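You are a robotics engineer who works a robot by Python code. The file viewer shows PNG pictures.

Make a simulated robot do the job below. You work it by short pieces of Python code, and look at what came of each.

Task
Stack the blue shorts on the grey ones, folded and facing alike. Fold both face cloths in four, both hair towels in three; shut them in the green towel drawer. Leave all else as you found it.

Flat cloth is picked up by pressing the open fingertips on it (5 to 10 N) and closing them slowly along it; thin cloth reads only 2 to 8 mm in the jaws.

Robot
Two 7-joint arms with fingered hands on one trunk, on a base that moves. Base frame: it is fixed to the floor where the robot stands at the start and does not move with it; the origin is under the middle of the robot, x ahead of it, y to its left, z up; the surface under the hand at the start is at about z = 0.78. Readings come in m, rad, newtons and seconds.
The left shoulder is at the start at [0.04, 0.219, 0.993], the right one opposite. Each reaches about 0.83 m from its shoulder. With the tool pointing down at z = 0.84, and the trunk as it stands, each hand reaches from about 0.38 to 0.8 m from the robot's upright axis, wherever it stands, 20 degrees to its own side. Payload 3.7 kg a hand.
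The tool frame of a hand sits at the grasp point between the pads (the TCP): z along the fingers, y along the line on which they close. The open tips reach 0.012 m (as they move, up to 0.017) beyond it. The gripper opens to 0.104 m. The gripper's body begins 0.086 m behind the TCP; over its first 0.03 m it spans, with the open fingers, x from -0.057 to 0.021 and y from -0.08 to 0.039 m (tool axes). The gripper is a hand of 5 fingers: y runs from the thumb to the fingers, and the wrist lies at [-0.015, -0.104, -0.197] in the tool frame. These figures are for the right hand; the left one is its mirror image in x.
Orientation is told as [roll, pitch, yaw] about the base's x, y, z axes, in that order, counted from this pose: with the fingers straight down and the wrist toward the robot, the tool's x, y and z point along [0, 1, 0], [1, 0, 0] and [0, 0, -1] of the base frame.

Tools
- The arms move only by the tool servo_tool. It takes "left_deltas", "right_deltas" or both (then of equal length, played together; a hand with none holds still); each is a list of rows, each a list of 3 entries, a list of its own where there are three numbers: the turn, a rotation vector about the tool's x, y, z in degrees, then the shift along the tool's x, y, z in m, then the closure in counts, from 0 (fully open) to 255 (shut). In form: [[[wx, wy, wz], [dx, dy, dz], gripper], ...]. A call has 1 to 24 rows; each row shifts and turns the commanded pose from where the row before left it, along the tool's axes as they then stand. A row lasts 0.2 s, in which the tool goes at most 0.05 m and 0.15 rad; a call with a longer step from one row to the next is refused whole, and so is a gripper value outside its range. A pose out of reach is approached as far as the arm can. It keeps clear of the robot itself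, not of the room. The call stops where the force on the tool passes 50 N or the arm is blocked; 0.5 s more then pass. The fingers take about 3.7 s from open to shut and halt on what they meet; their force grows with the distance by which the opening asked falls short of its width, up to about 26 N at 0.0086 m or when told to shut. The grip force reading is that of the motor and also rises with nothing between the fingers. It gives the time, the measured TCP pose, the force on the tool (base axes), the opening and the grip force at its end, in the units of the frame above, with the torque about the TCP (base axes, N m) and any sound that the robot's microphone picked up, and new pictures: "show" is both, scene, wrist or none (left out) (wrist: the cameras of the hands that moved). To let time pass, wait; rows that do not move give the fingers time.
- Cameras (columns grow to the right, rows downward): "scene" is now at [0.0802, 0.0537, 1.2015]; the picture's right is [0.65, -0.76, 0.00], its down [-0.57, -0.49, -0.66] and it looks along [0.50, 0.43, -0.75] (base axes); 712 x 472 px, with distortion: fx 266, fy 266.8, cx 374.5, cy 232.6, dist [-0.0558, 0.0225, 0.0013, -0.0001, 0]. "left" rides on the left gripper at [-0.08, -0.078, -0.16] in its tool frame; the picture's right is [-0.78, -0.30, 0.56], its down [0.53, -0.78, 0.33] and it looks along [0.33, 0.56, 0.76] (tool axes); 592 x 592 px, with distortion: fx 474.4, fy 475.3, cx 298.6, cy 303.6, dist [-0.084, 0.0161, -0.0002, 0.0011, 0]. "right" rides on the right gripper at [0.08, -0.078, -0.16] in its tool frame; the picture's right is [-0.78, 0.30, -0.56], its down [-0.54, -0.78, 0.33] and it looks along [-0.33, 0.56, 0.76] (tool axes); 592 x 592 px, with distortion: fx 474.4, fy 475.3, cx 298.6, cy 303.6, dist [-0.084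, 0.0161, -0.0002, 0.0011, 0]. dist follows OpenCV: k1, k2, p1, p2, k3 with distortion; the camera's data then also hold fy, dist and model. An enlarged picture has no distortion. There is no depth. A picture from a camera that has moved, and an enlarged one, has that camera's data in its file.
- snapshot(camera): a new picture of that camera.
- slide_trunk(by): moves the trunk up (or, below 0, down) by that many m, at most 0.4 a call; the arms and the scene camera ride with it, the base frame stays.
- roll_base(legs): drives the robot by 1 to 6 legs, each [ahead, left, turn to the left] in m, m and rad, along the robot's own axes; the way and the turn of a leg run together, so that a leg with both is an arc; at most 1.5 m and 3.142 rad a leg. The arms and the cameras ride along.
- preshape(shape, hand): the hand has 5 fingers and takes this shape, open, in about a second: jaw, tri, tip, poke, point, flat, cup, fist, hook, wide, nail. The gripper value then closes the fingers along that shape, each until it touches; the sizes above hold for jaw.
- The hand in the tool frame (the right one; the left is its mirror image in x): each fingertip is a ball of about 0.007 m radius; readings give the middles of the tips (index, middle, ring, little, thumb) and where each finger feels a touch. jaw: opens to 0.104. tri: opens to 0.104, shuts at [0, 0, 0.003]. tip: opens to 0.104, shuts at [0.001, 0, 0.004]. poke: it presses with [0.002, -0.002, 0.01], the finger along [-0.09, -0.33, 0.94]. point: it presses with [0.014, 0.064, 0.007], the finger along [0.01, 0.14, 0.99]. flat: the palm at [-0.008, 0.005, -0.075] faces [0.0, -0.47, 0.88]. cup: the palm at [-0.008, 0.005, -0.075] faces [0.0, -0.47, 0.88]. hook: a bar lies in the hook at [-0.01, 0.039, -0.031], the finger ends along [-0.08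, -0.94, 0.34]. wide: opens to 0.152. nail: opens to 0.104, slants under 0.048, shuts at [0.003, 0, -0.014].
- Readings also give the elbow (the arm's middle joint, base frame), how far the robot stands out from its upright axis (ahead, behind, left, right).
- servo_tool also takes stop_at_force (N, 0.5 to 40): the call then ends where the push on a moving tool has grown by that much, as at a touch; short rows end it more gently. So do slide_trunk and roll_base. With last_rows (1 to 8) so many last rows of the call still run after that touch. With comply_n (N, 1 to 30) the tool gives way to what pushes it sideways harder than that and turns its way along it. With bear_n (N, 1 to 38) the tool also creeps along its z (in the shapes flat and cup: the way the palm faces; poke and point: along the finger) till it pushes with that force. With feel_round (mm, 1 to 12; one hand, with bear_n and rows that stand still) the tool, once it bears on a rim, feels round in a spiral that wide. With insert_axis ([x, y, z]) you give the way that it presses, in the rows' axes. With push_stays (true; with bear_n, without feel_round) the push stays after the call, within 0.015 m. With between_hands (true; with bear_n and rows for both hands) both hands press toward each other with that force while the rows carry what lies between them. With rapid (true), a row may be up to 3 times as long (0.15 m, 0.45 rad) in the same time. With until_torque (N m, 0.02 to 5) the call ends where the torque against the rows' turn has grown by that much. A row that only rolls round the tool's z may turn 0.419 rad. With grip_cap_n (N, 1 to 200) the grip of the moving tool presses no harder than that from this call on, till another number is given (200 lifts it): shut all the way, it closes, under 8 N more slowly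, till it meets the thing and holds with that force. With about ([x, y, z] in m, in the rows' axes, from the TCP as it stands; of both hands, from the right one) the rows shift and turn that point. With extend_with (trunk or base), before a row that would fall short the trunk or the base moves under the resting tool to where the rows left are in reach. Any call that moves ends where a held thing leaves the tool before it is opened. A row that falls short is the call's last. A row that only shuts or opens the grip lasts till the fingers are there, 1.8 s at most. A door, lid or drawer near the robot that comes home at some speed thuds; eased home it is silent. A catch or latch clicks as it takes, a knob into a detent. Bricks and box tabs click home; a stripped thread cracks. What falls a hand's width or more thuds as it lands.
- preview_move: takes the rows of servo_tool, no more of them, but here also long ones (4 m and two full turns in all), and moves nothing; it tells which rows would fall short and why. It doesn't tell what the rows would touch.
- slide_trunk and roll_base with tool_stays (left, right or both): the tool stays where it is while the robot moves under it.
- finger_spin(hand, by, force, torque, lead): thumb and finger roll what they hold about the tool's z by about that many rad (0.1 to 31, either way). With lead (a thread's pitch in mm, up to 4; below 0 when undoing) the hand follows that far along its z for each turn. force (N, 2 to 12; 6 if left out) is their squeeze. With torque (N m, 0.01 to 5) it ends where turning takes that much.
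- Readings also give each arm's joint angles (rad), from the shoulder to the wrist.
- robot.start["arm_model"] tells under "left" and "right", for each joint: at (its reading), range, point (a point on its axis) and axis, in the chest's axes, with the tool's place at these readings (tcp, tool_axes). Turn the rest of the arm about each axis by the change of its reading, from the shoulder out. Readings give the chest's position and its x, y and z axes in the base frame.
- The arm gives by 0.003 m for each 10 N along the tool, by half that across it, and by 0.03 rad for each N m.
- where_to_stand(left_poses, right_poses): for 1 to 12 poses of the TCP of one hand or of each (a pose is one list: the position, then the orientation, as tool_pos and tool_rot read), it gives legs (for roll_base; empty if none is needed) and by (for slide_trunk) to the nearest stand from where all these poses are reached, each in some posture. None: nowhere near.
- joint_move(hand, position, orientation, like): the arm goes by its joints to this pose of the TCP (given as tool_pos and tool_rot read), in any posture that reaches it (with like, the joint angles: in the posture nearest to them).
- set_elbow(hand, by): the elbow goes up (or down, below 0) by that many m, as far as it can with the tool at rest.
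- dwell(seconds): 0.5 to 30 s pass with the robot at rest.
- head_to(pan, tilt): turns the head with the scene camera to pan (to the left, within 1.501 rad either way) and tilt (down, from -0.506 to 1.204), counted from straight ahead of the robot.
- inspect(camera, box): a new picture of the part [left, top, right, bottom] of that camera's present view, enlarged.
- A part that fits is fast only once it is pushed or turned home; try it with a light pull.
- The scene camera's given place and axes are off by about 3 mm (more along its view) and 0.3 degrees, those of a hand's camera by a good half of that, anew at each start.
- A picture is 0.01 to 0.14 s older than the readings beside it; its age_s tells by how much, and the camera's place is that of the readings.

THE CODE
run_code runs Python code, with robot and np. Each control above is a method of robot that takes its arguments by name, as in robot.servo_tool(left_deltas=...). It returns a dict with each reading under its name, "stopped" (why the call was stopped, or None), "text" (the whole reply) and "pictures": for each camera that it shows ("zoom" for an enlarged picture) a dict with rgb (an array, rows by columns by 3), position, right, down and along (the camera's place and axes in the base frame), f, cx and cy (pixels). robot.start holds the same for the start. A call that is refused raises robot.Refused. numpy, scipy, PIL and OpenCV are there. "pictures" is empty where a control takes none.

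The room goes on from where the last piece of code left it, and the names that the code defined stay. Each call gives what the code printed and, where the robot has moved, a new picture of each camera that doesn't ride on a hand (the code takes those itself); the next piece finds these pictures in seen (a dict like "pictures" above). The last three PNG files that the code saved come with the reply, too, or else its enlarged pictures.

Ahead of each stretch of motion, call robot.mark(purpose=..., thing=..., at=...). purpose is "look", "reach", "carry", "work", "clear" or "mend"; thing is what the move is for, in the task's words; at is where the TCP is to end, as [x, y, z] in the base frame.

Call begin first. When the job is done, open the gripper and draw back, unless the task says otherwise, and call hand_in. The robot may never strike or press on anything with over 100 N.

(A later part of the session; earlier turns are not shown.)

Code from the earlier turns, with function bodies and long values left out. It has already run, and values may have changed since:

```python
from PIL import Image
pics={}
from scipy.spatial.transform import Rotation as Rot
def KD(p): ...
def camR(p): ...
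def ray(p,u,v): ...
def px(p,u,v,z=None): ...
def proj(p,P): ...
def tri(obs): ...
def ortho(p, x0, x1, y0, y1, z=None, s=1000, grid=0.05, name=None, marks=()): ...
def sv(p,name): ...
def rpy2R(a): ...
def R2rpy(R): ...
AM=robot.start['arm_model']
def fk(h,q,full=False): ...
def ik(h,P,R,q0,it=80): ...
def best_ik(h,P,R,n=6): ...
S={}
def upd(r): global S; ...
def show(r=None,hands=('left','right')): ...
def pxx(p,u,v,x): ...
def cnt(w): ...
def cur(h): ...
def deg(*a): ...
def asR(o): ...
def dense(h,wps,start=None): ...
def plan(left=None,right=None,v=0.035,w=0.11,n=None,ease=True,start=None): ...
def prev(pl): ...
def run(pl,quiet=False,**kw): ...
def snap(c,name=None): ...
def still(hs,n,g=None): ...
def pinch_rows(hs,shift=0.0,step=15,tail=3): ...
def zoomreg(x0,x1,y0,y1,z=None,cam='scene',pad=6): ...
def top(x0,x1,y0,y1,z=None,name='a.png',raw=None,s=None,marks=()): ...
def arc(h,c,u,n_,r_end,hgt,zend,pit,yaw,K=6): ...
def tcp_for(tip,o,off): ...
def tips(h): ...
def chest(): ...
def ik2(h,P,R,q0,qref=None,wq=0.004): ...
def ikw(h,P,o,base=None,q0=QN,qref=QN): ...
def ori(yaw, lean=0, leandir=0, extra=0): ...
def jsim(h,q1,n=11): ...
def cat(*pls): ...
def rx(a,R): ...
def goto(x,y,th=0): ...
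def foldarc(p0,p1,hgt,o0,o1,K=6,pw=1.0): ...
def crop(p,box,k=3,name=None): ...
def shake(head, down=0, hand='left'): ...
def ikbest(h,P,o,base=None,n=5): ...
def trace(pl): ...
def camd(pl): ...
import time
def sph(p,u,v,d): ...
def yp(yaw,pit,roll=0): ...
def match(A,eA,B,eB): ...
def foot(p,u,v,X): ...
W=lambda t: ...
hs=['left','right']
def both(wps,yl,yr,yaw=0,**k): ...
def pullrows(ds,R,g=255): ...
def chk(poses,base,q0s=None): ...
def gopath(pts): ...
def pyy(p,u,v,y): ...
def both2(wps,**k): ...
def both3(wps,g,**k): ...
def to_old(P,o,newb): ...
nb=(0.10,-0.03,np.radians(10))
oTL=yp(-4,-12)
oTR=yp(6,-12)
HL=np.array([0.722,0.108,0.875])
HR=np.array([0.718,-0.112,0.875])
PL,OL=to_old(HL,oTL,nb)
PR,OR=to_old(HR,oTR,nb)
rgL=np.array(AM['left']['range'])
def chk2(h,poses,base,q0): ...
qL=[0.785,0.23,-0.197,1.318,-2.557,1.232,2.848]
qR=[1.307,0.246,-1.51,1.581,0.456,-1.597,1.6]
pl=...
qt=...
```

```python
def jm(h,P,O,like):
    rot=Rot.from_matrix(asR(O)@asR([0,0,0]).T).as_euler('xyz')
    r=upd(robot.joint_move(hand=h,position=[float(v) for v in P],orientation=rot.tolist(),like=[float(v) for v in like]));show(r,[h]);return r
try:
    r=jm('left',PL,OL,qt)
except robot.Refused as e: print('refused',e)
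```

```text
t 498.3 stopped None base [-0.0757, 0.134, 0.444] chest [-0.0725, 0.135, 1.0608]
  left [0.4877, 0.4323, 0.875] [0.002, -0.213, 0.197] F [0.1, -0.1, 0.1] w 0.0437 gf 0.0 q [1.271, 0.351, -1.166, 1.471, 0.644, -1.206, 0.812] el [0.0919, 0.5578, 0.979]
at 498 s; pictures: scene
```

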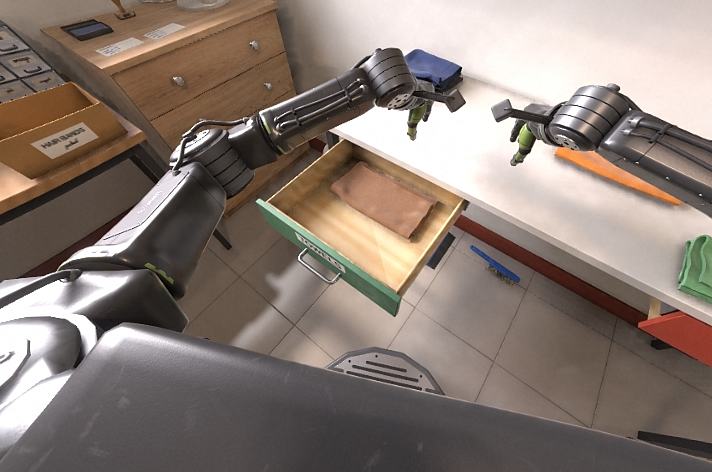

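```python
r=gopath([(0.0,0.04,np.radians(19)),nb])
HL=np.array([0.722,0.106,0.828]);HR=np.array([0.716,-0.110,0.828])
pl=plan(left=[(HL,oTL)],right=[(HR,oTR)],v=0.022)
print(camd(pl))
if prev(pl):
    r=run(pl)
    for h,nm,(y0,y1) in (('left','a.png',(0.03,0.17)),('right','b.png',(-0.18,-0.04))):
        ortho(snap(h),0.67,0.81,y0,y1,z=0.788,s=4500,grid=0.01,name=nm,marks=tips(h));print(tips(h).round(3))
```

```text
t 501.0 stopped None base [0.0915, -0.0371, 0.17] chest [0.0904, -0.0398, 1.0611]
  left [0.7091, 0.0973, 0.8751] [-0.002, -0.209, -0.072] F [-0.2, 0.0, -0.1] w 0.0437 gf 0.1 q [1.271, 0.351, -1.164, 1.473, 0.648, -1.208, 0.812] el [0.3622, 0.324, 0.9789]
  right [0.7056, -0.1222, 0.8737] [0.007, -0.208, 0.107] F [0.8, 0.3, -0.8] w 0.0435 gf 0.0 q [1.422, 0.789, -1.422, 1.808, 0.705, -1.244, 1.185] el [0.433, -0.4161, 1.0299]
[0.081 0.081 0.079 0.077 0.076]
4 rows: every row is in reach
left fingertips at the last pose, as now bent (base frame): [[0.751, 0.098, 0.83], [0.753, 0.115, 0.83], [0.752, 0.132, 0.834], [0.754, 0.146, 0.846], [0.693, 0.108, 0.819]]
right fingertips at the last pose, as now bent (base frame): [[0.745, -0.101, 0.83], [0.747, -0.118, 0.831], [0.748, -0.134, 0.834], [0.749, -0.149, 0.847], [0.688, -0.114, 0.819]]
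t 502.3 stopped None base [0.0914, -0.0371, 0.17] chest [0.0905, -0.0398, 1.0611]
  left [0.7218, 0.1058, 0.8282] [0.0, -0.209, -0.072] F [0.0, 0.0, -0.1] w 0.0437 gf 0.1 q [1.197, 0.342, -1.182, 1.391, 0.595, -1.098, 0.792] el [0.3571, 0.32, 0.9581]
  right [0.716, -0.1099, 0.8277] [0.0, -0.21, 0.108] F [0.4, 0.3, -0.8] w 0.0435 gf 0.1 q [1.339, 0.731, -1.449, 1.73, 0.606, -1.183, 1.218] el [0.438, -0.401, 1.007]
  * left joints allow a turn about the tool's z of [1.396, -1.571]
  * right joints allow a turn about the tool's z of [2.443, -2.443]
[[0.75  0.097 0.829]
 [0.753 0.114 0.831]
 [0.752 0.131 0.834]
 [0.754 0.145 0.847]
 [0.693 0.108 0.819]]
[[ 0.744 -0.1    0.83 ]
 [ 0.747 -0.118  0.829]
 [ 0.748 -0.134  0.834]
 [ 0.749 -0.148  0.847]
 [ 0.688 -0.114  0.819]]
at 502 s; pictures: scene, a.png, b.png
```

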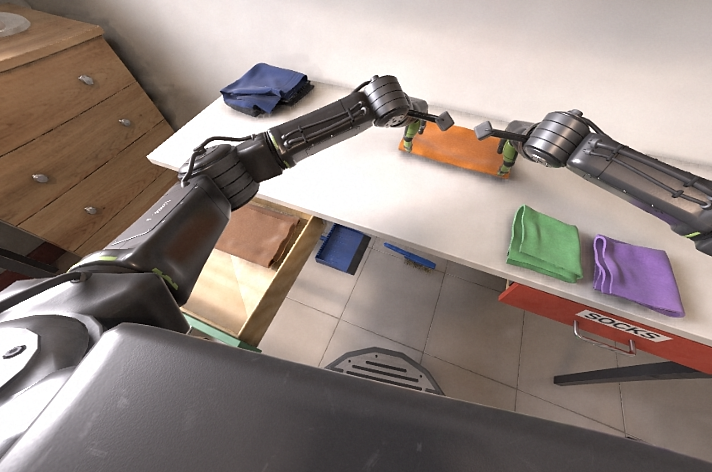

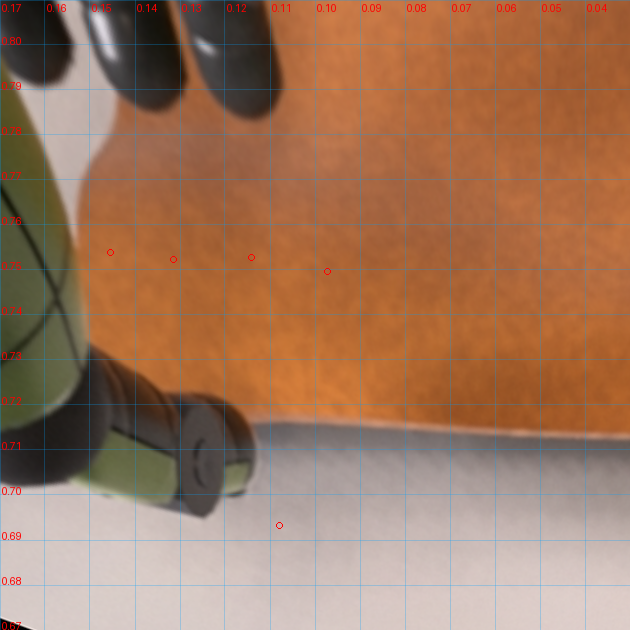

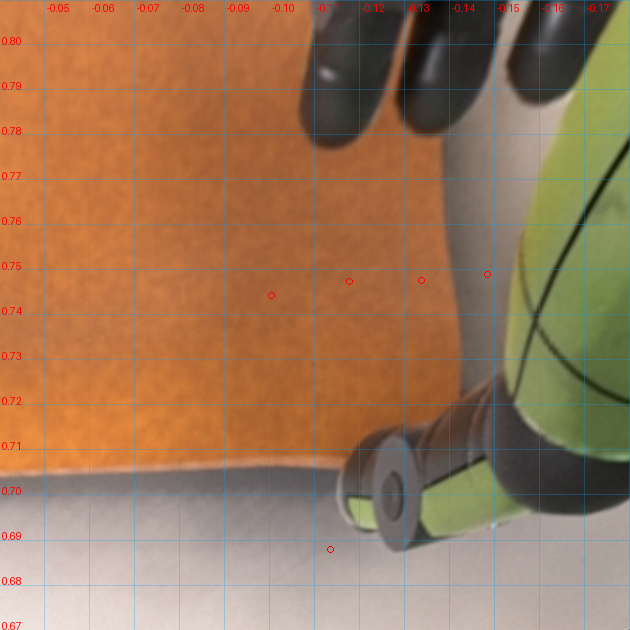

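```python
r=run(plan(left=[((0.733,0.112,0.818),oTL),((0.734,0.112,0.802),oTL)],right=[((0.723,-0.106,0.818),oTR),((0.724,-0.106,0.802),oTR)],n=4),quiet=True)
r=run(cat(still(hs,8),pinch_rows(hs,0.013,step=13)),bear_n=7,grip_cap_n=14)
print(S['left_fingertips'],S['right_fingertips'])
Image.fromarray(np.hstack([snap('left')['rgb'],snap('right')['rgb']])).save('a.png')
robot.mark(purpose='carry',thing='orange hair towel',at=[0.365,0.58,0.69])
pL,_=cur('left');pR,_=cur('right')
pl=plan(left=[(pL+[-0.002,0,0.03],yp(-4,-18)),((0.742,pL[1],0.875),yp(-5,-30)),((0.725,pL[1],0.93),yp(-5,-38))],
        right=[(pR+[-0.001,0,0.03],yp(6,-18)),((0.734,pR[1],0.875),yp(7,-30)),((0.719,pR[1],0.93),yp(7,-38))],v=0.022)
if prev(pl):
    r=run(pl)
    Image.fromarray(np.hstack([snap('left')['rgb'],snap('right')['rgb']])).save('c.png')
    sv(robot.inspect(camera='scene',box=[370,40,590,200])['pictures']['zoom'],'b.png')
```

```text
t 507.9 stopped None base [0.0914, -0.0371, 0.17] chest [0.0882, -0.0396, 1.0612]
  left [0.7498, 0.1103, 0.7939] [-0.002, -0.218, -0.073] F [-1.4, -0.5, 7.1] w 0.017 gf 14.5 q [1.169, 0.271, -1.185, 1.189, 0.581, -0.955, 0.726] el [0.362, 0.2992, 0.947]
  right [0.7402, -0.1026, 0.7918] [0.002, -0.216, 0.101] F [-0.8, 1.3, 6.7] w 0.014 gf 13.7 q [1.272, 0.66, -1.454, 1.576, 0.543, -1.087, 1.213] el [0.444, -0.3809, 0.9869]
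  * left_mean force [-1.86, -0.44, 6.83]
  * right_mean force [-0.84, 1.02, 6.83]
  * left joints allow a turn about the tool's z of [1.222, -1.396]
  * right joints allow a turn about the tool's z of [1.92, -0.698]
[[-0.0063, 0.0144, 0.0031], [0.0111, 0.0144, 0.0032], [0.0281, 0.0127, 0.0003], [0.0416, 0.013, -0.012], [-0.0033, -0.0082, 0.0011]] [[0.0059, 0.013, 0.0042], [-0.0115, 0.0135, 0.0033], [-0.0277, 0.0105, 0.0006], [-0.0426, 0.0112, -0.0116], [0.002, -0.0093, 0.0011]]
8 rows: every row is in reach
left fingertips at the last pose, as now bent (base frame): [[0.738, 0.104, 0.931], [0.74, 0.121, 0.931], [0.738, 0.138, 0.932], [0.732, 0.152, 0.943], [0.72, 0.108, 0.919]]
right fingertips at the last pose, as now bent (base frame): [[0.732, -0.097, 0.93], [0.734, -0.113, 0.931], [0.732, -0.131, 0.931], [0.726, -0.145, 0.942], [0.713, -0.103, 0.919]]
t 510.1 stopped None base [0.0914, -0.0371, 0.17] chest [0.0902, -0.0395, 1.0616]
  left [0.7257, 0.1112, 0.9252] [0.005, -0.654, -0.082] F [0.1, -0.3, -0.5] w 0.0125 gf 14.1 q [1.114, 0.454, -1.082, 1.681, 0.175, -0.983, 0.986] el [0.331, 0.35, 0.9409]
  right [0.7196, -0.104, 0.9252] [-0.005, -0.654, 0.124] F [0.7, 0.1, -0.7] w 0.0125 gf 13.7 q [1.307, 0.803, -1.388, 1.972, 0.138, -1.232, 1.4] el [0.4262, -0.4209, 1.0049]
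  * left joints allow a turn about the tool's z of [0.698, -2.967]
  * right joints allow a turn about the tool's z of [1.745, -1.047]
at 511 s; pictures: scene, a.png, c.png, b.png
```

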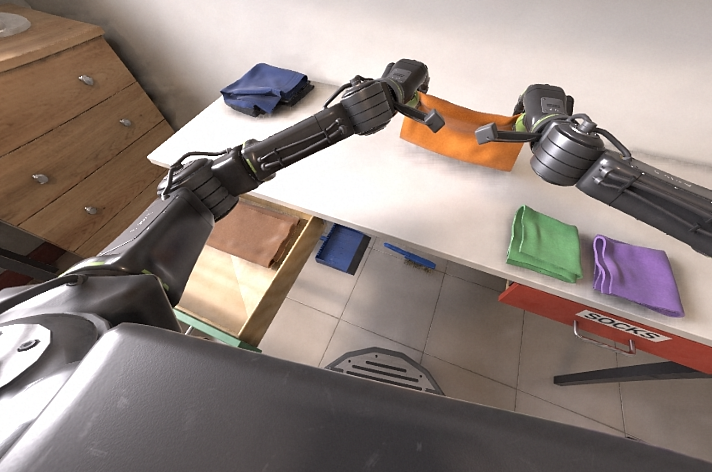

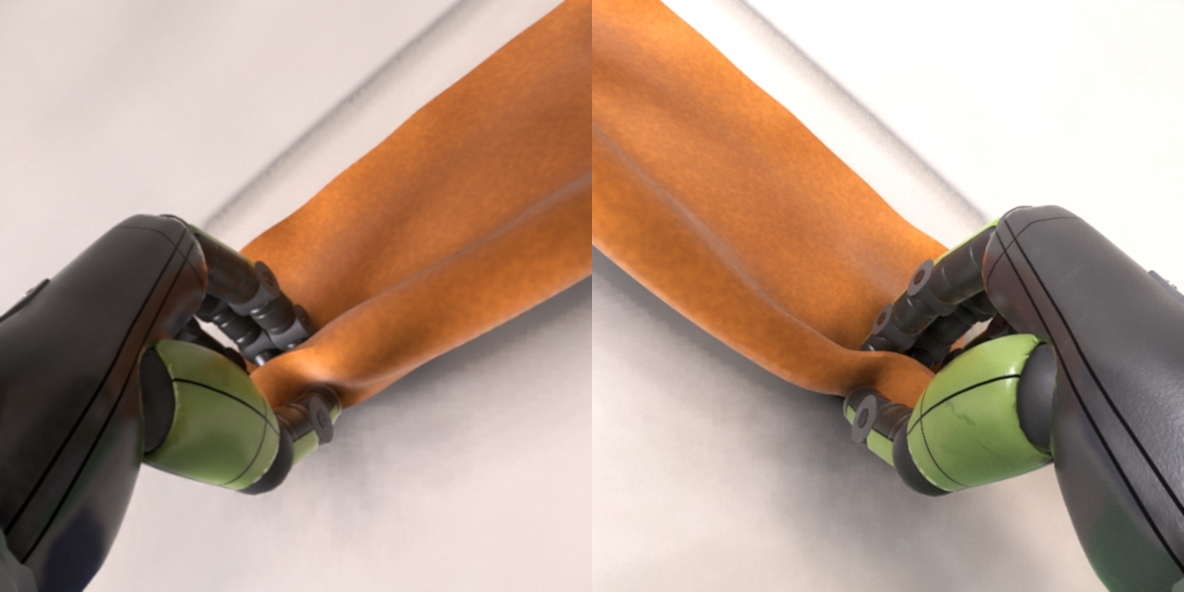

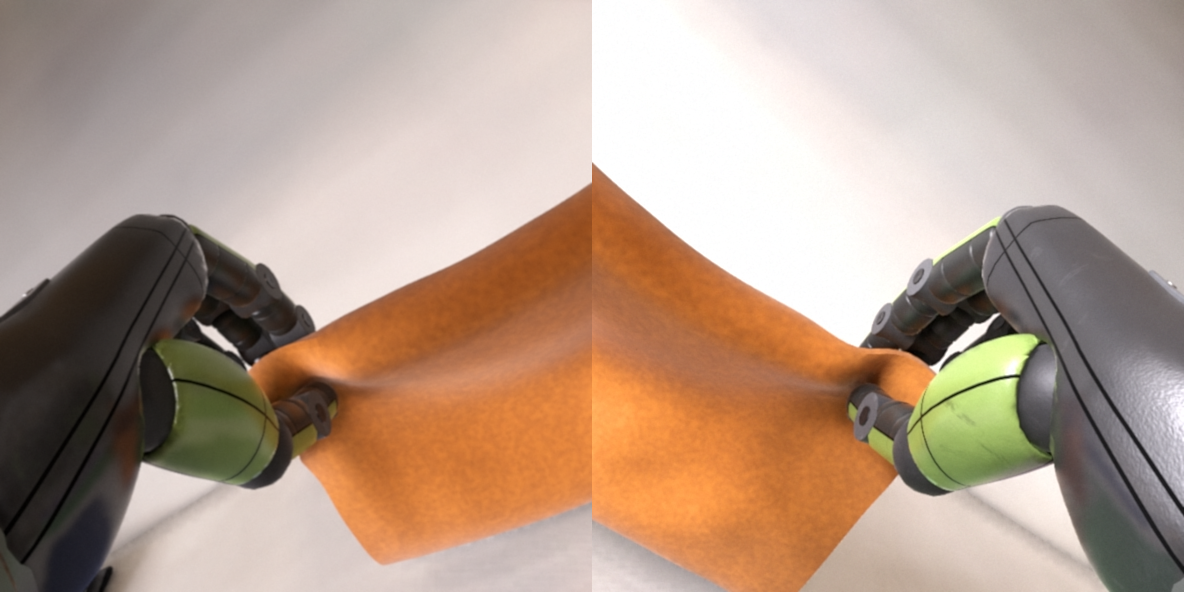

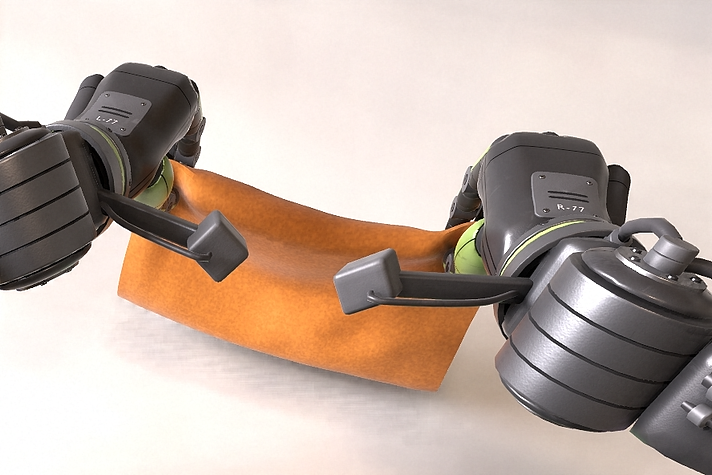

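```python
r=gopath([(-0.005,0.04,np.radians(18)),(-0.08,0.135,np.radians(25))])
YL,YR=0.579,0.363
pL,RL=cur('left');pR,RR=cur('right')
c0=(pL+pR)/2;a0=np.arctan2(-(pL-pR)[0],(pL-pR)[1]);print(np.degrees(a0))
def pair(c,a,pt,g=None,d=0.216):
    v=np.array([-np.sin(a),np.cos(a),0])*d/2
    return (np.array(c)+v,yp(np.degrees(a)-5,pt),g),(np.array(c)-v,yp(np.degrees(a)+7,pt),g)
W_=[pair((0.45,0.43,0.925),a0*0.35,-40),pair((0.408,0.471,0.90),0,-42),pair((0.405,0.471,0.855),0,-42),pair((0.427,0.471,0.805),0,-42)]
pl=plan(left=[w[0] for w in W_],right=[w[1] for w in W_],v=0.026)
t=trace(pl);print(np.round([np.linalg.norm(a[0]-b[0]) for a,b in zip(t['left'],t['right'])],3))
if prev(pl):
    r=run(pl)
    time.sleep(0.6)
    Lp=snap('left');Rp=snap('right');pics['p4l']=Lp
    Image.fromarray(np.hstack([Lp['rgb'],Rp['rgb']])).save('c.png')
    pics['p4']=z=robot.inspect(camera='scene',box=[305,110,465,240])['pictures']['zoom'];sv(z,'b.png')
```

```text
t 515.0 stopped None base [-0.0938, 0.1197, 0.437] chest [-0.093, 0.1216, 1.0617]
  left [0.4809, 0.433, 0.9254] [0.003, -0.654, 0.183] F [0.3, -0.3, -0.2] w 0.012 gf 13.8 q [1.114, 0.452, -1.082, 1.681, 0.175, -0.984, 0.986] el [0.038, 0.5596, 0.9409]
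  right [0.5312, 0.2246, 0.9256] [-0.007, -0.654, 0.389] F [0.6, 0.5, -0.9] w 0.0123 gf 14.1 q [1.307, 0.803, -1.388, 1.972, 0.136, -1.234, 1.4] el [0.331, -0.159, 1.0052]
13.569538536708489
[0.214 0.215 0.215 0.215 0.216 0.216 0.216 0.216 0.216 0.216 0.216 0.216
 0.216 0.216]
13 rows: every row is in reach
left fingertips at the last pose, as now bent (base frame): [[0.441, 0.571, 0.812], [0.44, 0.589, 0.811], [0.437, 0.606, 0.81], [0.431, 0.62, 0.82], [0.424, 0.577, 0.8]]
right fingertips at the last pose, as now bent (base frame): [[0.44, 0.37, 0.811], [0.44, 0.353, 0.81], [0.438, 0.335, 0.809], [0.432, 0.32, 0.82], [0.423, 0.365, 0.799]]
t 518.8 stopped None base [-0.0939, 0.1198, 0.437] chest [-0.0935, 0.1227, 1.0617]
  left [0.4278, 0.5785, 0.8056] [0.0, -0.735, -0.086] F [0.2, -0.4, -0.4] w 0.0123 gf 13.7 q [0.981, 0.826, -1.229, 1.395, 0.698, -0.021, 0.506] el [-0.0689, 0.6181, 0.941]
  right [0.428, 0.3627, 0.8048] [-0.003, -0.735, 0.129] F [0.3, 0.5, -0.7] w 0.0123 gf 14.6 q [1.122, 0.131, -1.63, 1.569, -0.232, -1.761, 1.723] el [0.3019, 0.0401, 0.9241]
  * left joints allow a turn about the tool's z of [5.061, -3.84]
  * right joints allow a turn about the tool's z of [1.047, -1.92]
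at 519 s; pictures: scene, c.png, b.png
```

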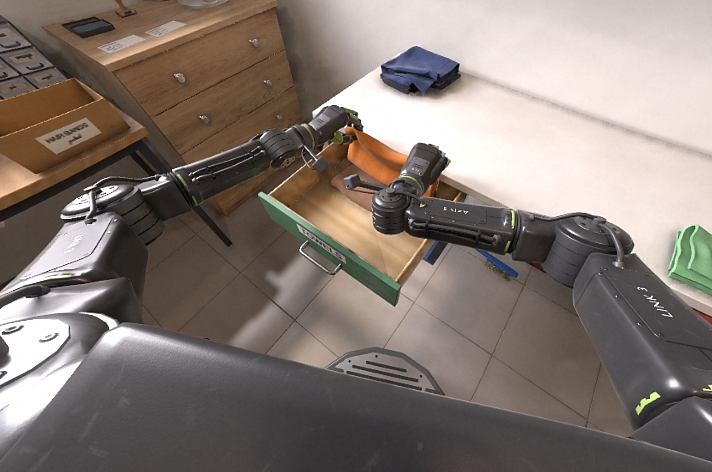

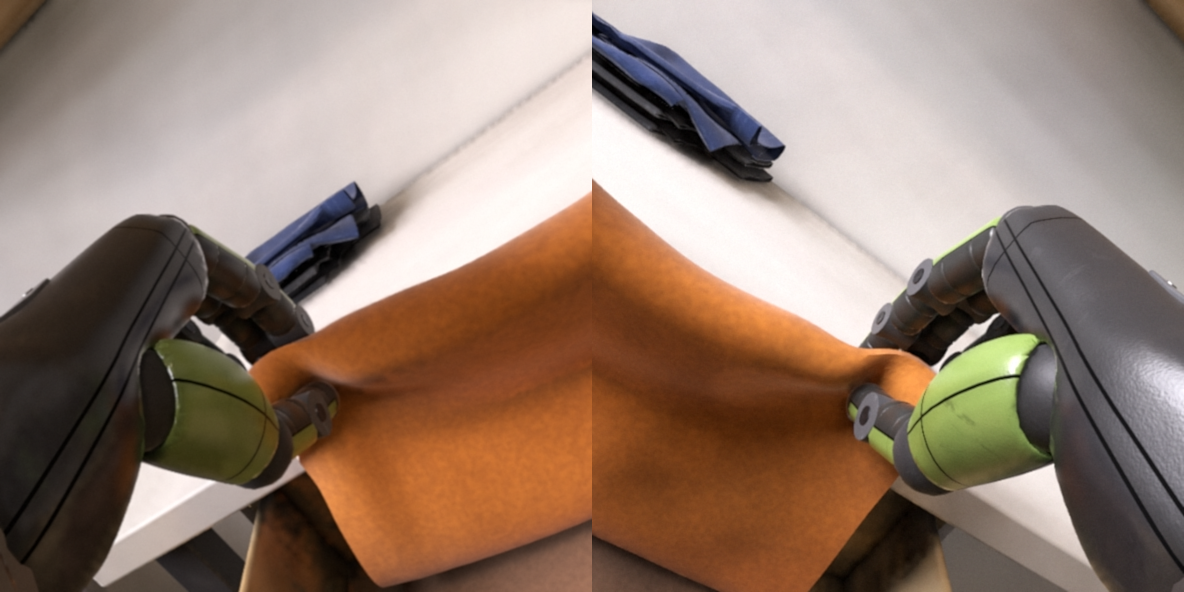

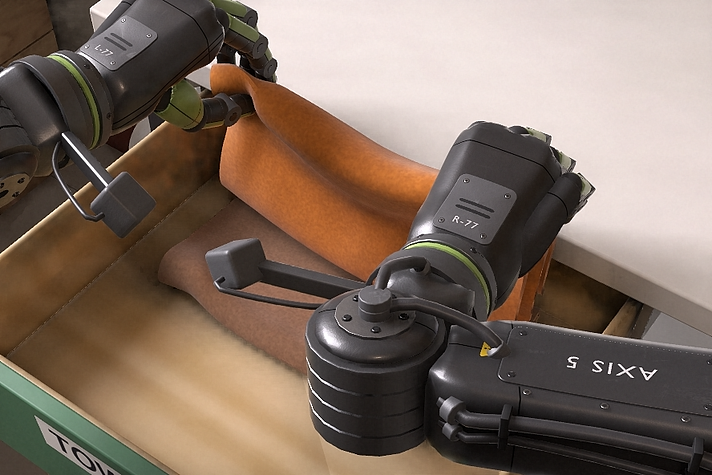

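```python
print('corner',tri([(z,221,182),(Lp,382,587)]))
pl=both2([(0.428,0.794,-42),(0.402,0.783,-39),(0.368,0.759,-32),(0.346,0.728,-22),(0.338,0.705,-17),(0.338,0.694,-16)],v=0.018)
if prev(pl):
    r=run(pl)
    Lp=snap('left');Rp=snap('right')
    Image.fromarray(np.hstack([Lp['rgb'],Rp['rgb']])).save('c.png')
    sv(robot.inspect(camera='scene',box=[305,125,465,245])['pictures']['zoom'],'b.png')
```

```text
corner (array([0.455, 0.63 , 0.673]), [0.0008773843921800157, 0.0008773843921800384])
11 rows: every row is in reach
left fingertips at the last pose, as now bent (base frame): [[0.352, 0.572, 0.694], [0.352, 0.589, 0.694], [0.348, 0.607, 0.695], [0.347, 0.621, 0.708], [0.332, 0.577, 0.691]]
right fingertips at the last pose, as now bent (base frame): [[0.348, 0.371, 0.694], [0.349, 0.354, 0.693], [0.347, 0.336, 0.695], [0.347, 0.322, 0.708], [0.329, 0.365, 0.691]]
t 522.0 stopped None base [-0.0939, 0.1198, 0.437] chest [-0.0942, 0.1226, 1.0612]
  left [0.3373, 0.5792, 0.6936] [0.004, -0.274, -0.087] F [0.2, -0.3, 0.6] w 0.01 gf 13.9 q [1.21, 0.918, -1.712, 1.484, 0.988, -0.229, 0.433] el [-0.0781, 0.6349, 0.985]
  right [0.3352, 0.3633, 0.6946] [0.004, -0.281, 0.115] F [0.0, 0.6, 0.2] w 0.0095 gf 14.0 q [0.93, 0.063, -1.525, 1.548, 0.019, -1.738, 1.724] el [0.265, 0.0469, 0.8729]
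  * left joints allow a turn about the tool's z of [0.0, -3.316]
  * right joints allow a turn about the tool's z of [0.698, -1.745]
at 522 s; pictures: scene, c.png, b.png
```

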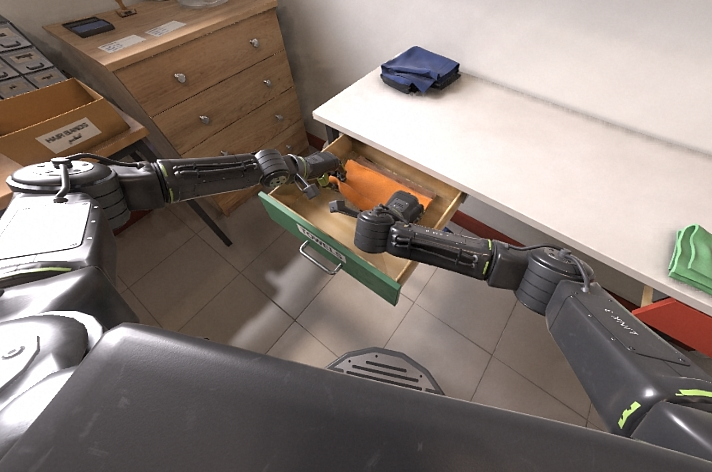

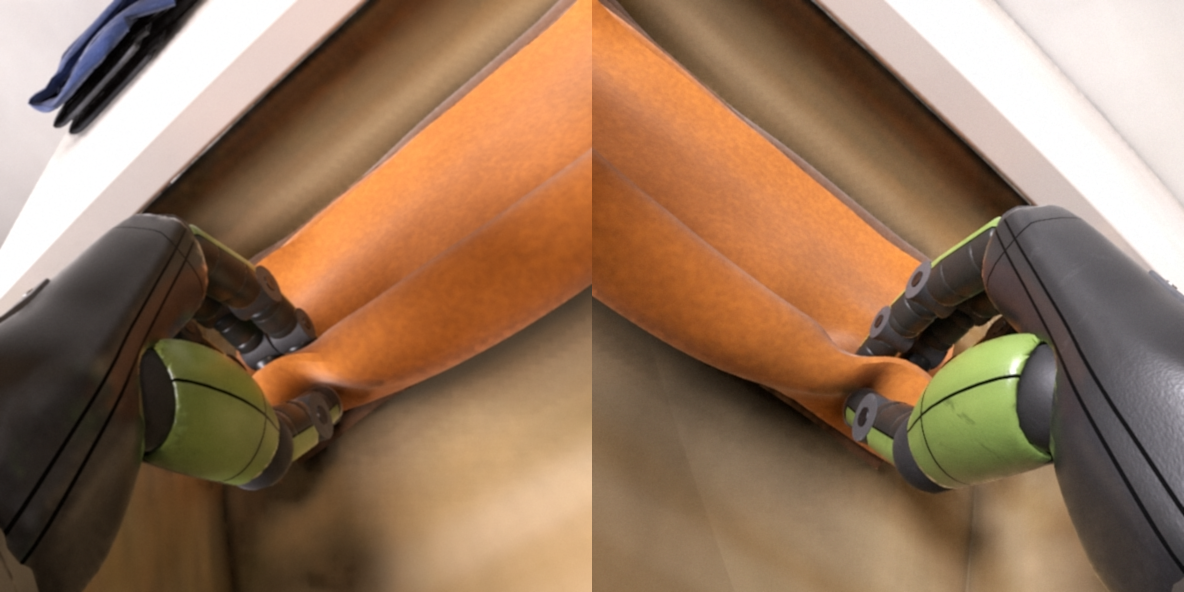

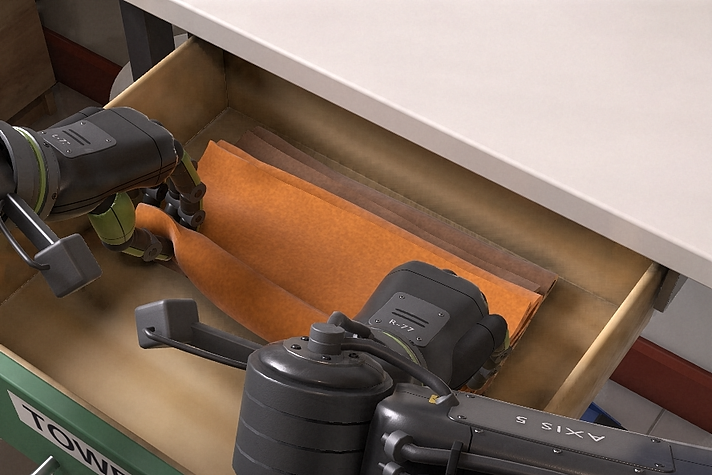

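```python
YL,YR=0.577,0.361
r=run(both2([(0.345,0.699,-17),(0.372,0.70,-18)],v=0.011))
Lp=snap('left');Rp=snap('right')
Image.fromarray(np.hstack([Lp['rgb'],Rp['rgb']])).save('c.png')
sv(robot.inspect(camera='scene',box=[305,125,465,245])['pictures']['zoom'],'b.png')
```

```text
t 524.1 stopped None base [-0.0939, 0.1198, 0.437] chest [-0.0939, 0.1227, 1.0612]
  left [0.3719, 0.5773, 0.7001] [-0.002, -0.314, -0.087] F [-0.4, -0.2, 0.4] w 0.0097 gf 13.9 q [1.251, 0.831, -1.752, 1.377, 1.07, -0.175, 0.393] el [-0.0499, 0.6271, 0.9869]
  right [0.3698, 0.3608, 0.6994] [-0.003, -0.314, 0.124] F [-0.2, 1.1, -0.2] w 0.0092 gf 14.3 q [0.956, 0.098, -1.51, 1.508, 0.009, -1.67, 1.689] el [0.2749, 0.0389, 0.8801]
  * left joints allow a turn about the tool's z of [0.0, 0.0]
  * right joints allow a turn about the tool's z of [1.047, -1.571]
at 524 s; pictures: scene, c.png, b.png
```

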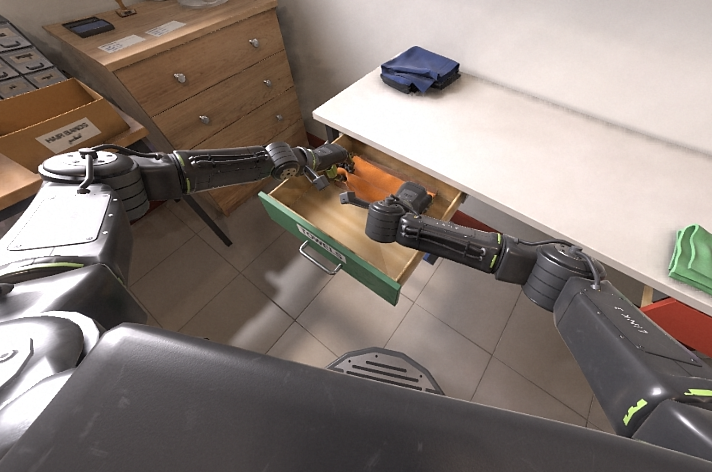

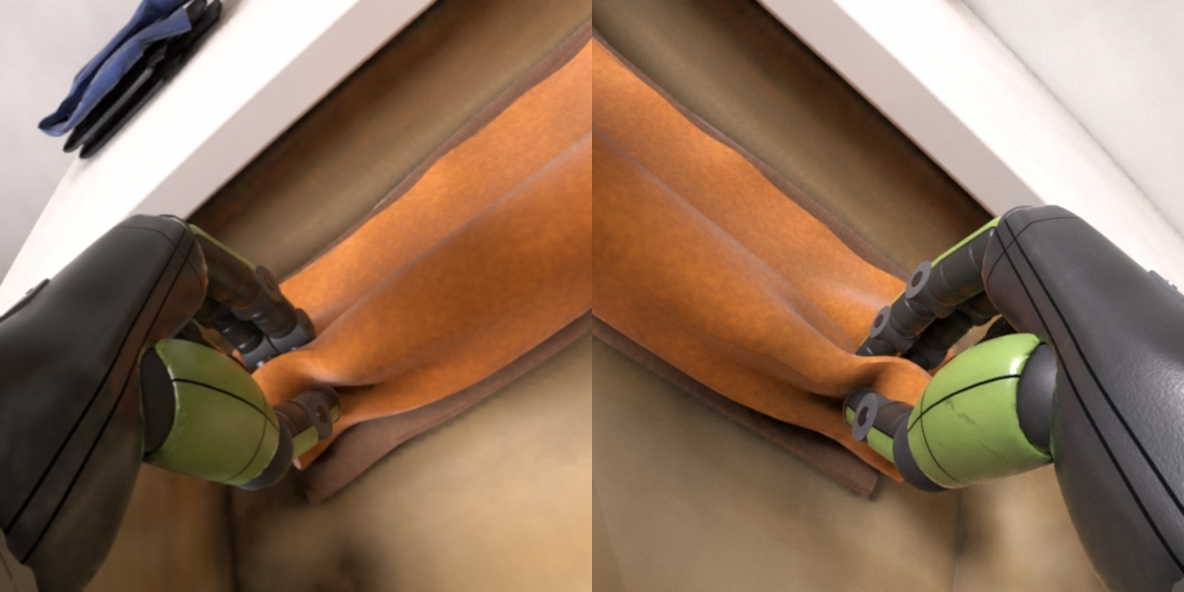

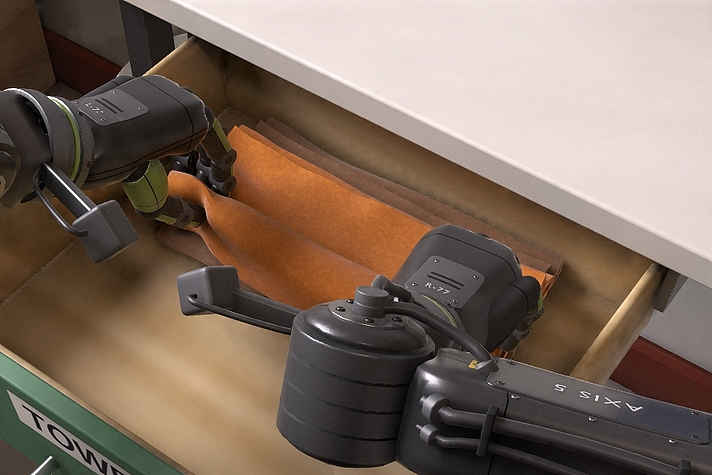

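```python
r=run(both2([(0.351,0.70,-18)],v=0.011),quiet=True)
Image.fromarray(np.hstack([snap('left')['rgb'],snap('right')['rgb']])).save('a.png')
robot.mark(purpose='clear',thing='orange hair towel',at=[0.33,0.577,0.76])
r=run(both3([(0.335,0.705,-18)],cnt(0.045),n=9,ease=False),quiet=True)
r=run(both3([(0.326,0.72,-18),(0.324,0.76,-18)],cnt(0.045),v=0.02))
Lp=snap('left');Rp=snap('right')
Image.fromarray(np.hstack([Lp['rgb'],Rp['rgb']])).save('c.png')
sv(robot.inspect(camera='scene',box=[305,125,465,245])['pictures']['zoom'],'b.png')
```

```text
t 528.8 stopped None base [-0.0939, 0.1198, 0.437] chest [-0.094, 0.1228, 1.0612]
  left [0.3239, 0.5772, 0.7604] [-0.004, -0.314, -0.086] F [0.2, 0.0, -0.2] w 0.044 gf 0.0 q [1.311, 1.042, -1.688, 1.67, 1.025, -0.311, 0.44] el [-0.1092, 0.647, 1.0142]
  right [0.322, 0.361, 0.7603] [-0.007, -0.312, 0.126] F [0.3, 0.6, -0.7] w 0.0442 gf 0.1 q [1.005, 0.054, -1.48, 1.702, 0.052, -1.911, 1.662] el [0.277, 0.0561, 0.8931]
  * left joints allow a turn about the tool's z of [0.0, -2.967]
  * right joints allow a turn about the tool's z of [0.175, -4.538]
at 529 s; pictures: scene, a.png, c.png, b.png
```

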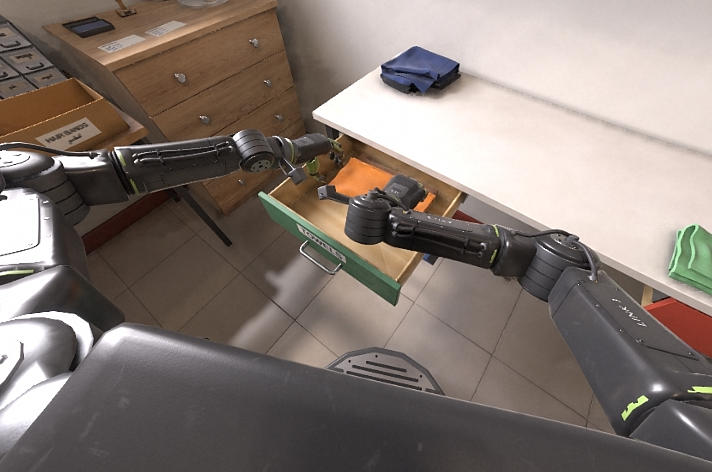

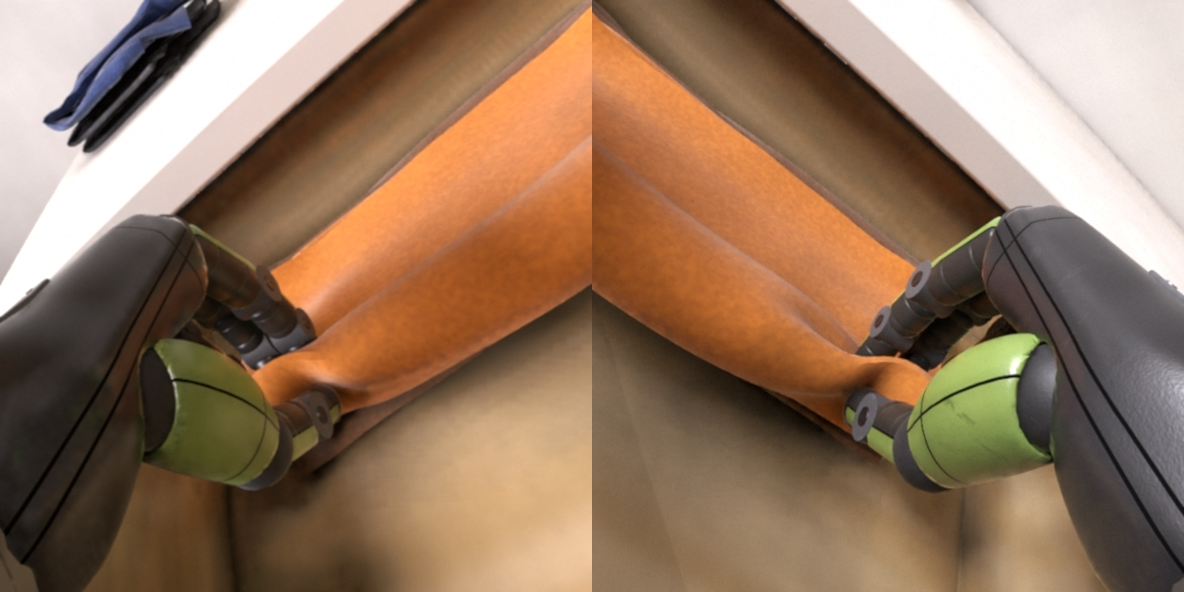

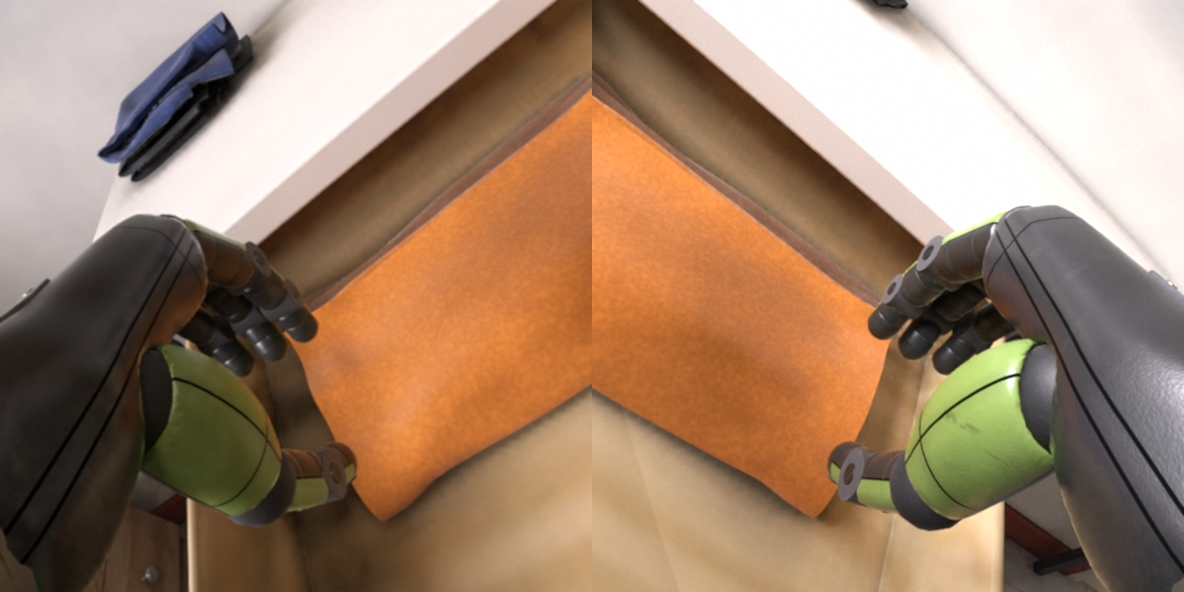

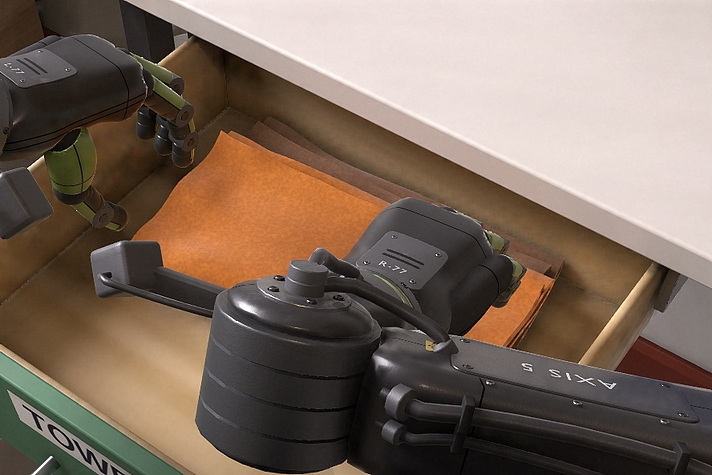

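```python
print(px(Lp,385,521,0.675).round(3),px(Rp,818-592,519,0.675).round(3),px(Lp,520,430,0.68).round(3))
seq=[((0.555,-0.29,0.80),yp(90,-14)),((0.555,-0.455,0.80),yp(90,-14)),((0.52,-0.42,0.93),yp(90,-35)),((0.50,0.0,0.93),yp(90,-35)),((0.258,0.45,0.90),yp(90,-35)),((0.258,0.62,0.80),yp(90,-38)),((0.258,0.515,0.675),yp(90,-15)),((0.258,0.35,0.675),yp(90,-15))]
for b in [(0.10,-0.02,40),(0.10,-0.02,55),(0.10,-0.02,70),(0.16,-0.01,45),(0.16,-0.01,60),(0.03,0.02,45),(0.03,0.02,60)]:
    base=(b[0],b[1],np.radians(b[2]),1.06)
    print(b,chk2('right',seq,base,[1.0,1.2,-1.4,2.0,0.9,-0.8,-0.3]))
```

```text
[0.305 0.599 0.675] [0.308 0.331 0.675] [0.307 0.52  0.68 ]
(0.1, -0.02, 40) [(0.0, 0.23, 1.0), (0.0, 0.22, 1.01), (0.0, 0.05, 1.04), (0.0, 0.06, 1.08), (0.045, 0.05, 1.23), (0.046, 0.05, 0.94), (0.061, 0.05, 0.98), (0.051, 0.05, 1.05)]
(0.1, -0.02, 55) [(0.0, 0.32, 1.22), (0.0, 0.05, 1.13), (0.017, 0.05, 1.16), (0.012, 0.05, 1.19), (0.0, 0.55, 0.96), (0.0, 0.23, 0.93), (0.0, 0.36, 0.91), (0.0, 0.6, 0.88)]
(0.1, -0.02, 70) [(0.003, 0.05, 1.1), (0.085, 0.05, 1.02), (0.081, 0.05, 1.18), (0.003, 0.05, 1.3), (0.085, 0.05, 1.17), (0.202, 0.05, 1.17), (0.21, 0.05, 1.16), (0.145, 0.05, 1.16)]
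(0.16, -0.01, 45) [(0.0, 0.29, 1.24), (0.0, 0.26, 1.17), (0.001, 0.05, 1.18), (0.047, 0.05, 1.18), (0.0, 0.31, 0.93), (0.033, 0.05, 0.93), (0.0, 0.05, 0.91), (0.0, 0.45, 0.87)]
(0.16, -0.01, 60) [(0.0, 0.18, 1.23), (0.0, 0.05, 1.12), (0.043, 0.05, 1.21), (0.048, 0.05, 1.3), (0.0, 0.46, 0.86), (0.0, 0.21, 0.88), (0.0, 0.33, 0.84), (0.0, 0.56, 0.79)]
(0.03, 0.02, 45) [(0.0, 0.3, 0.98), (0.006, 0.05, 1.03), (0.034, 0.05, 1.07), (0.0, 0.05, 1.08), (0.027, 0.05, 1.24), (0.008, 0.05, 1.06), (0.035, 0.05, 1.04), (0.03, 0.05, 1.05)]
(0.03, 0.02, 60) [(0.001, 0.05, 1.04), (0.028, 0.05, 1.03), (0.065, 0.05, 1.08), (0.01, 0.05, 1.08), (0.041, 0.05, 1.19), (0.018, 0.05, 1.03), (0.044, 0.05, 1.05), (0.028, 0.05, 1.03)]
at 529 s; pictures: none, as the robot has not moved
```

```python
nb=(0.10,-0.04,np.radians(10))
oC=yp(90,-14)
PR,OR=to_old((0.55,-0.446,0.875),oC,nb);print(PR)
PL,OL=to_old((0.46,0.36,0.90),yp(-5,-25),nb);print(PL)
pl=plan(right=[((0.33,0.35,0.84),yp(14,-17)),((0.40,0.16,0.89),yp(50,-15)),(PR,OR,cnt(0.048))],left=[((0.315,0.585,0.84),yp(-3,-19)),((0.28,0.61,0.885),yp(4,-22)),(PL,OL)],v=0.04,w=0.12)
if prev(pl):
    robot.mark(purpose='reach',thing='purple face cloth',at=[0.55,-0.446,0.80])
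    r=run(pl)
    pics['p5']=top(0.14,0.54,0.24,0.70,0.69,'a.png',raw='b.png')
```

```text
[ 0.446 -0.156  0.875]
[0.15 0.6  0.9 ]
17 rows: every row is in reach
left fingertips at the last pose, as now bent (base frame): [[0.178, 0.598, 0.908], [0.176, 0.615, 0.908], [0.171, 0.631, 0.912], [0.165, 0.646, 0.924], [0.124, 0.595, 0.883]]
right fingertips at the last pose, as now bent (base frame): [[0.433, -0.129, 0.877], [0.449, -0.125, 0.877], [0.465, -0.121, 0.881], [0.479, -0.118, 0.893], [0.453, -0.183, 0.863]]
t 533.4 stopped None base [-0.0939, 0.1198, 0.437] chest [-0.095, 0.1198, 1.0617]
  left [0.1495, 0.5997, 0.8994] [0.011, -0.444, 0.17] F [0.1, -0.1, -0.2] w 0.044 gf 0.2 q [1.407, 1.756, -1.543, 2.334, 0.84, -0.476, 0.749] el [-0.3202, 0.605, 1.0691]
  right [0.4454, -0.1573, 0.8729] [-0.006, -0.251, 1.838] F [0.7, 0.8, -0.9] w 0.048 gf 0.0 q [0.988, 1.484, -0.998, 1.229, 2.423, -1.628, -1.655] el [0.2061, -0.328, 1.047]
  * left joints allow a turn about the tool's z of [0.0, -2.094]
  * right joints allow a turn about the tool's z of [2.094, -0.524]
at 533 s; pictures: scene, a.png, b.png
```

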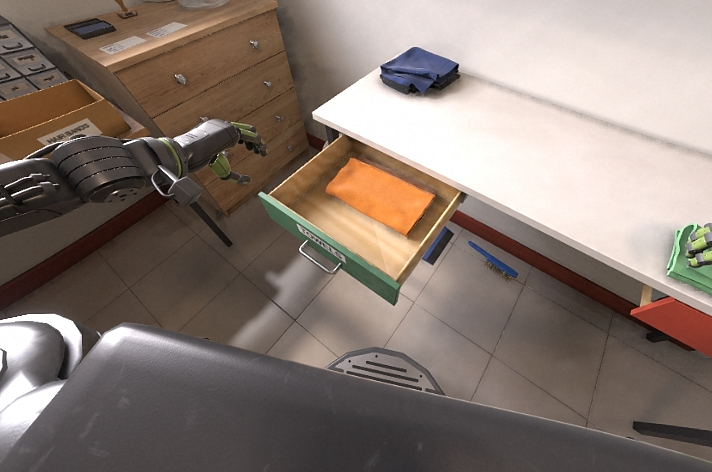

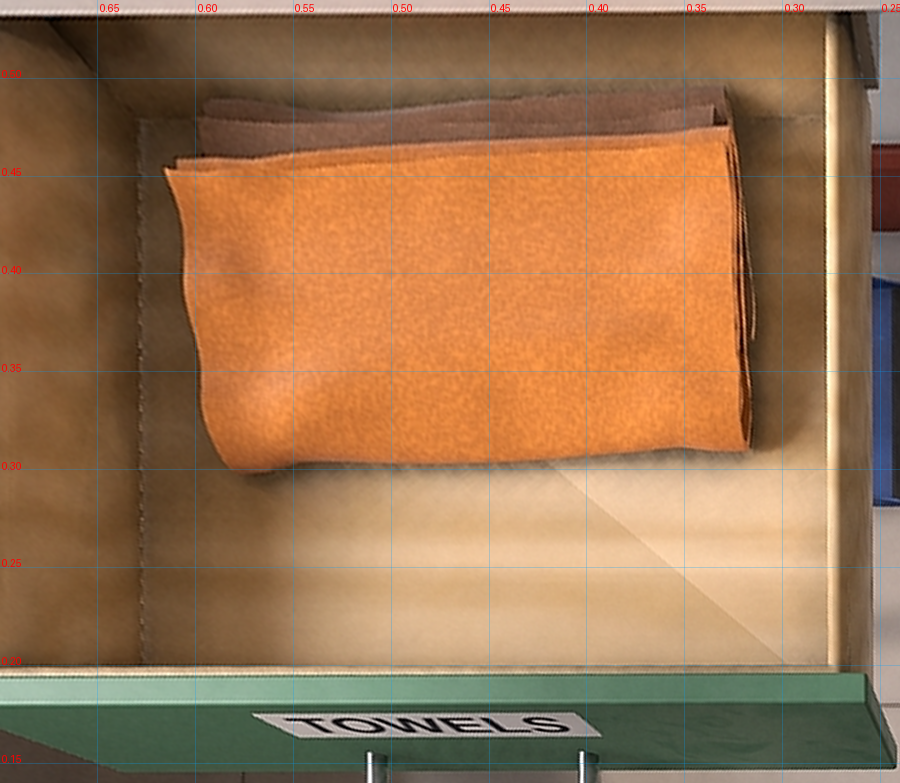

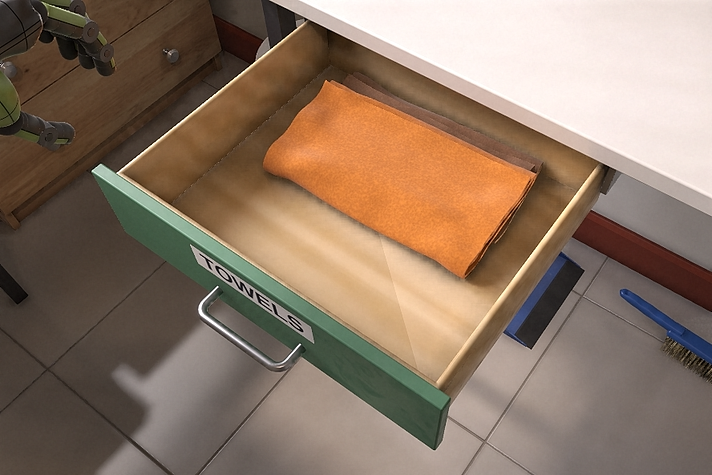

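```python
r=gopath([(0.0,0.03,np.radians(18)),nb])
pl=plan(right=[((0.55,-0.452,0.84),oC)],v=0.022)
if prev(pl):
    r=run(pl)
    p=snap('right');sv(p,'c.png')
    ortho(p,0.45,0.66,-0.53,-0.30,z=0.79,s=3300,grid=0.01,name='a.png',marks=tips('right'));print(tips('right').round(3))
    pics['p6']=top(0.44,0.68,-0.52,-0.12,0.79,'b.png')
```

```text
t 536.1 stopped None base [0.0931, -0.054, 0.182] chest [0.0878, -0.0539, 1.0617]
  left [0.4482, 0.3458, 0.8985] [0.007, -0.442, -0.092] F [0.3, -0.1, -0.2] w 0.0442 gf 0.0 q [1.407, 1.752, -1.546, 2.334, 0.836, -0.475, 0.754] el [-0.003, 0.4741, 1.0691]
  right [0.5376, -0.4612, 0.8727] [-0.005, -0.253, 1.576] F [0.4, 0.9, -0.8] w 0.048 gf 0.0 q [0.988, 1.484, -0.998, 1.229, 2.423, -1.628, -1.655] el [0.2632, -0.564, 1.047]
4 rows: every row is in reach
right fingertips at the last pose, as now bent (base frame): [[0.545, -0.42, 0.844], [0.562, -0.42, 0.844], [0.579, -0.421, 0.848], [0.593, -0.42, 0.86], [0.551, -0.481, 0.83]]
t 538.0 stopped None base [0.0931, -0.054, 0.182] chest [0.0879, -0.0537, 1.0617]
  right [0.5508, -0.4504, 0.84] [0.0, -0.241, 1.567] F [0.7, 0.5, -0.8] w 0.048 gf 0.1 q [0.948, 1.428, -1.016, 1.204, 2.4, -1.566, -1.681] el [0.2759, -0.5591, 1.035]
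  * right joints allow a turn about the tool's z of [1.396, -1.396]
[[ 0.544 -0.419  0.843]
 [ 0.562 -0.419  0.843]
 [ 0.579 -0.421  0.848]
 [ 0.593 -0.421  0.86 ]
 [ 0.551 -0.481  0.829]]
at 538 s; pictures: scene, c.png, a.png, b.png
```

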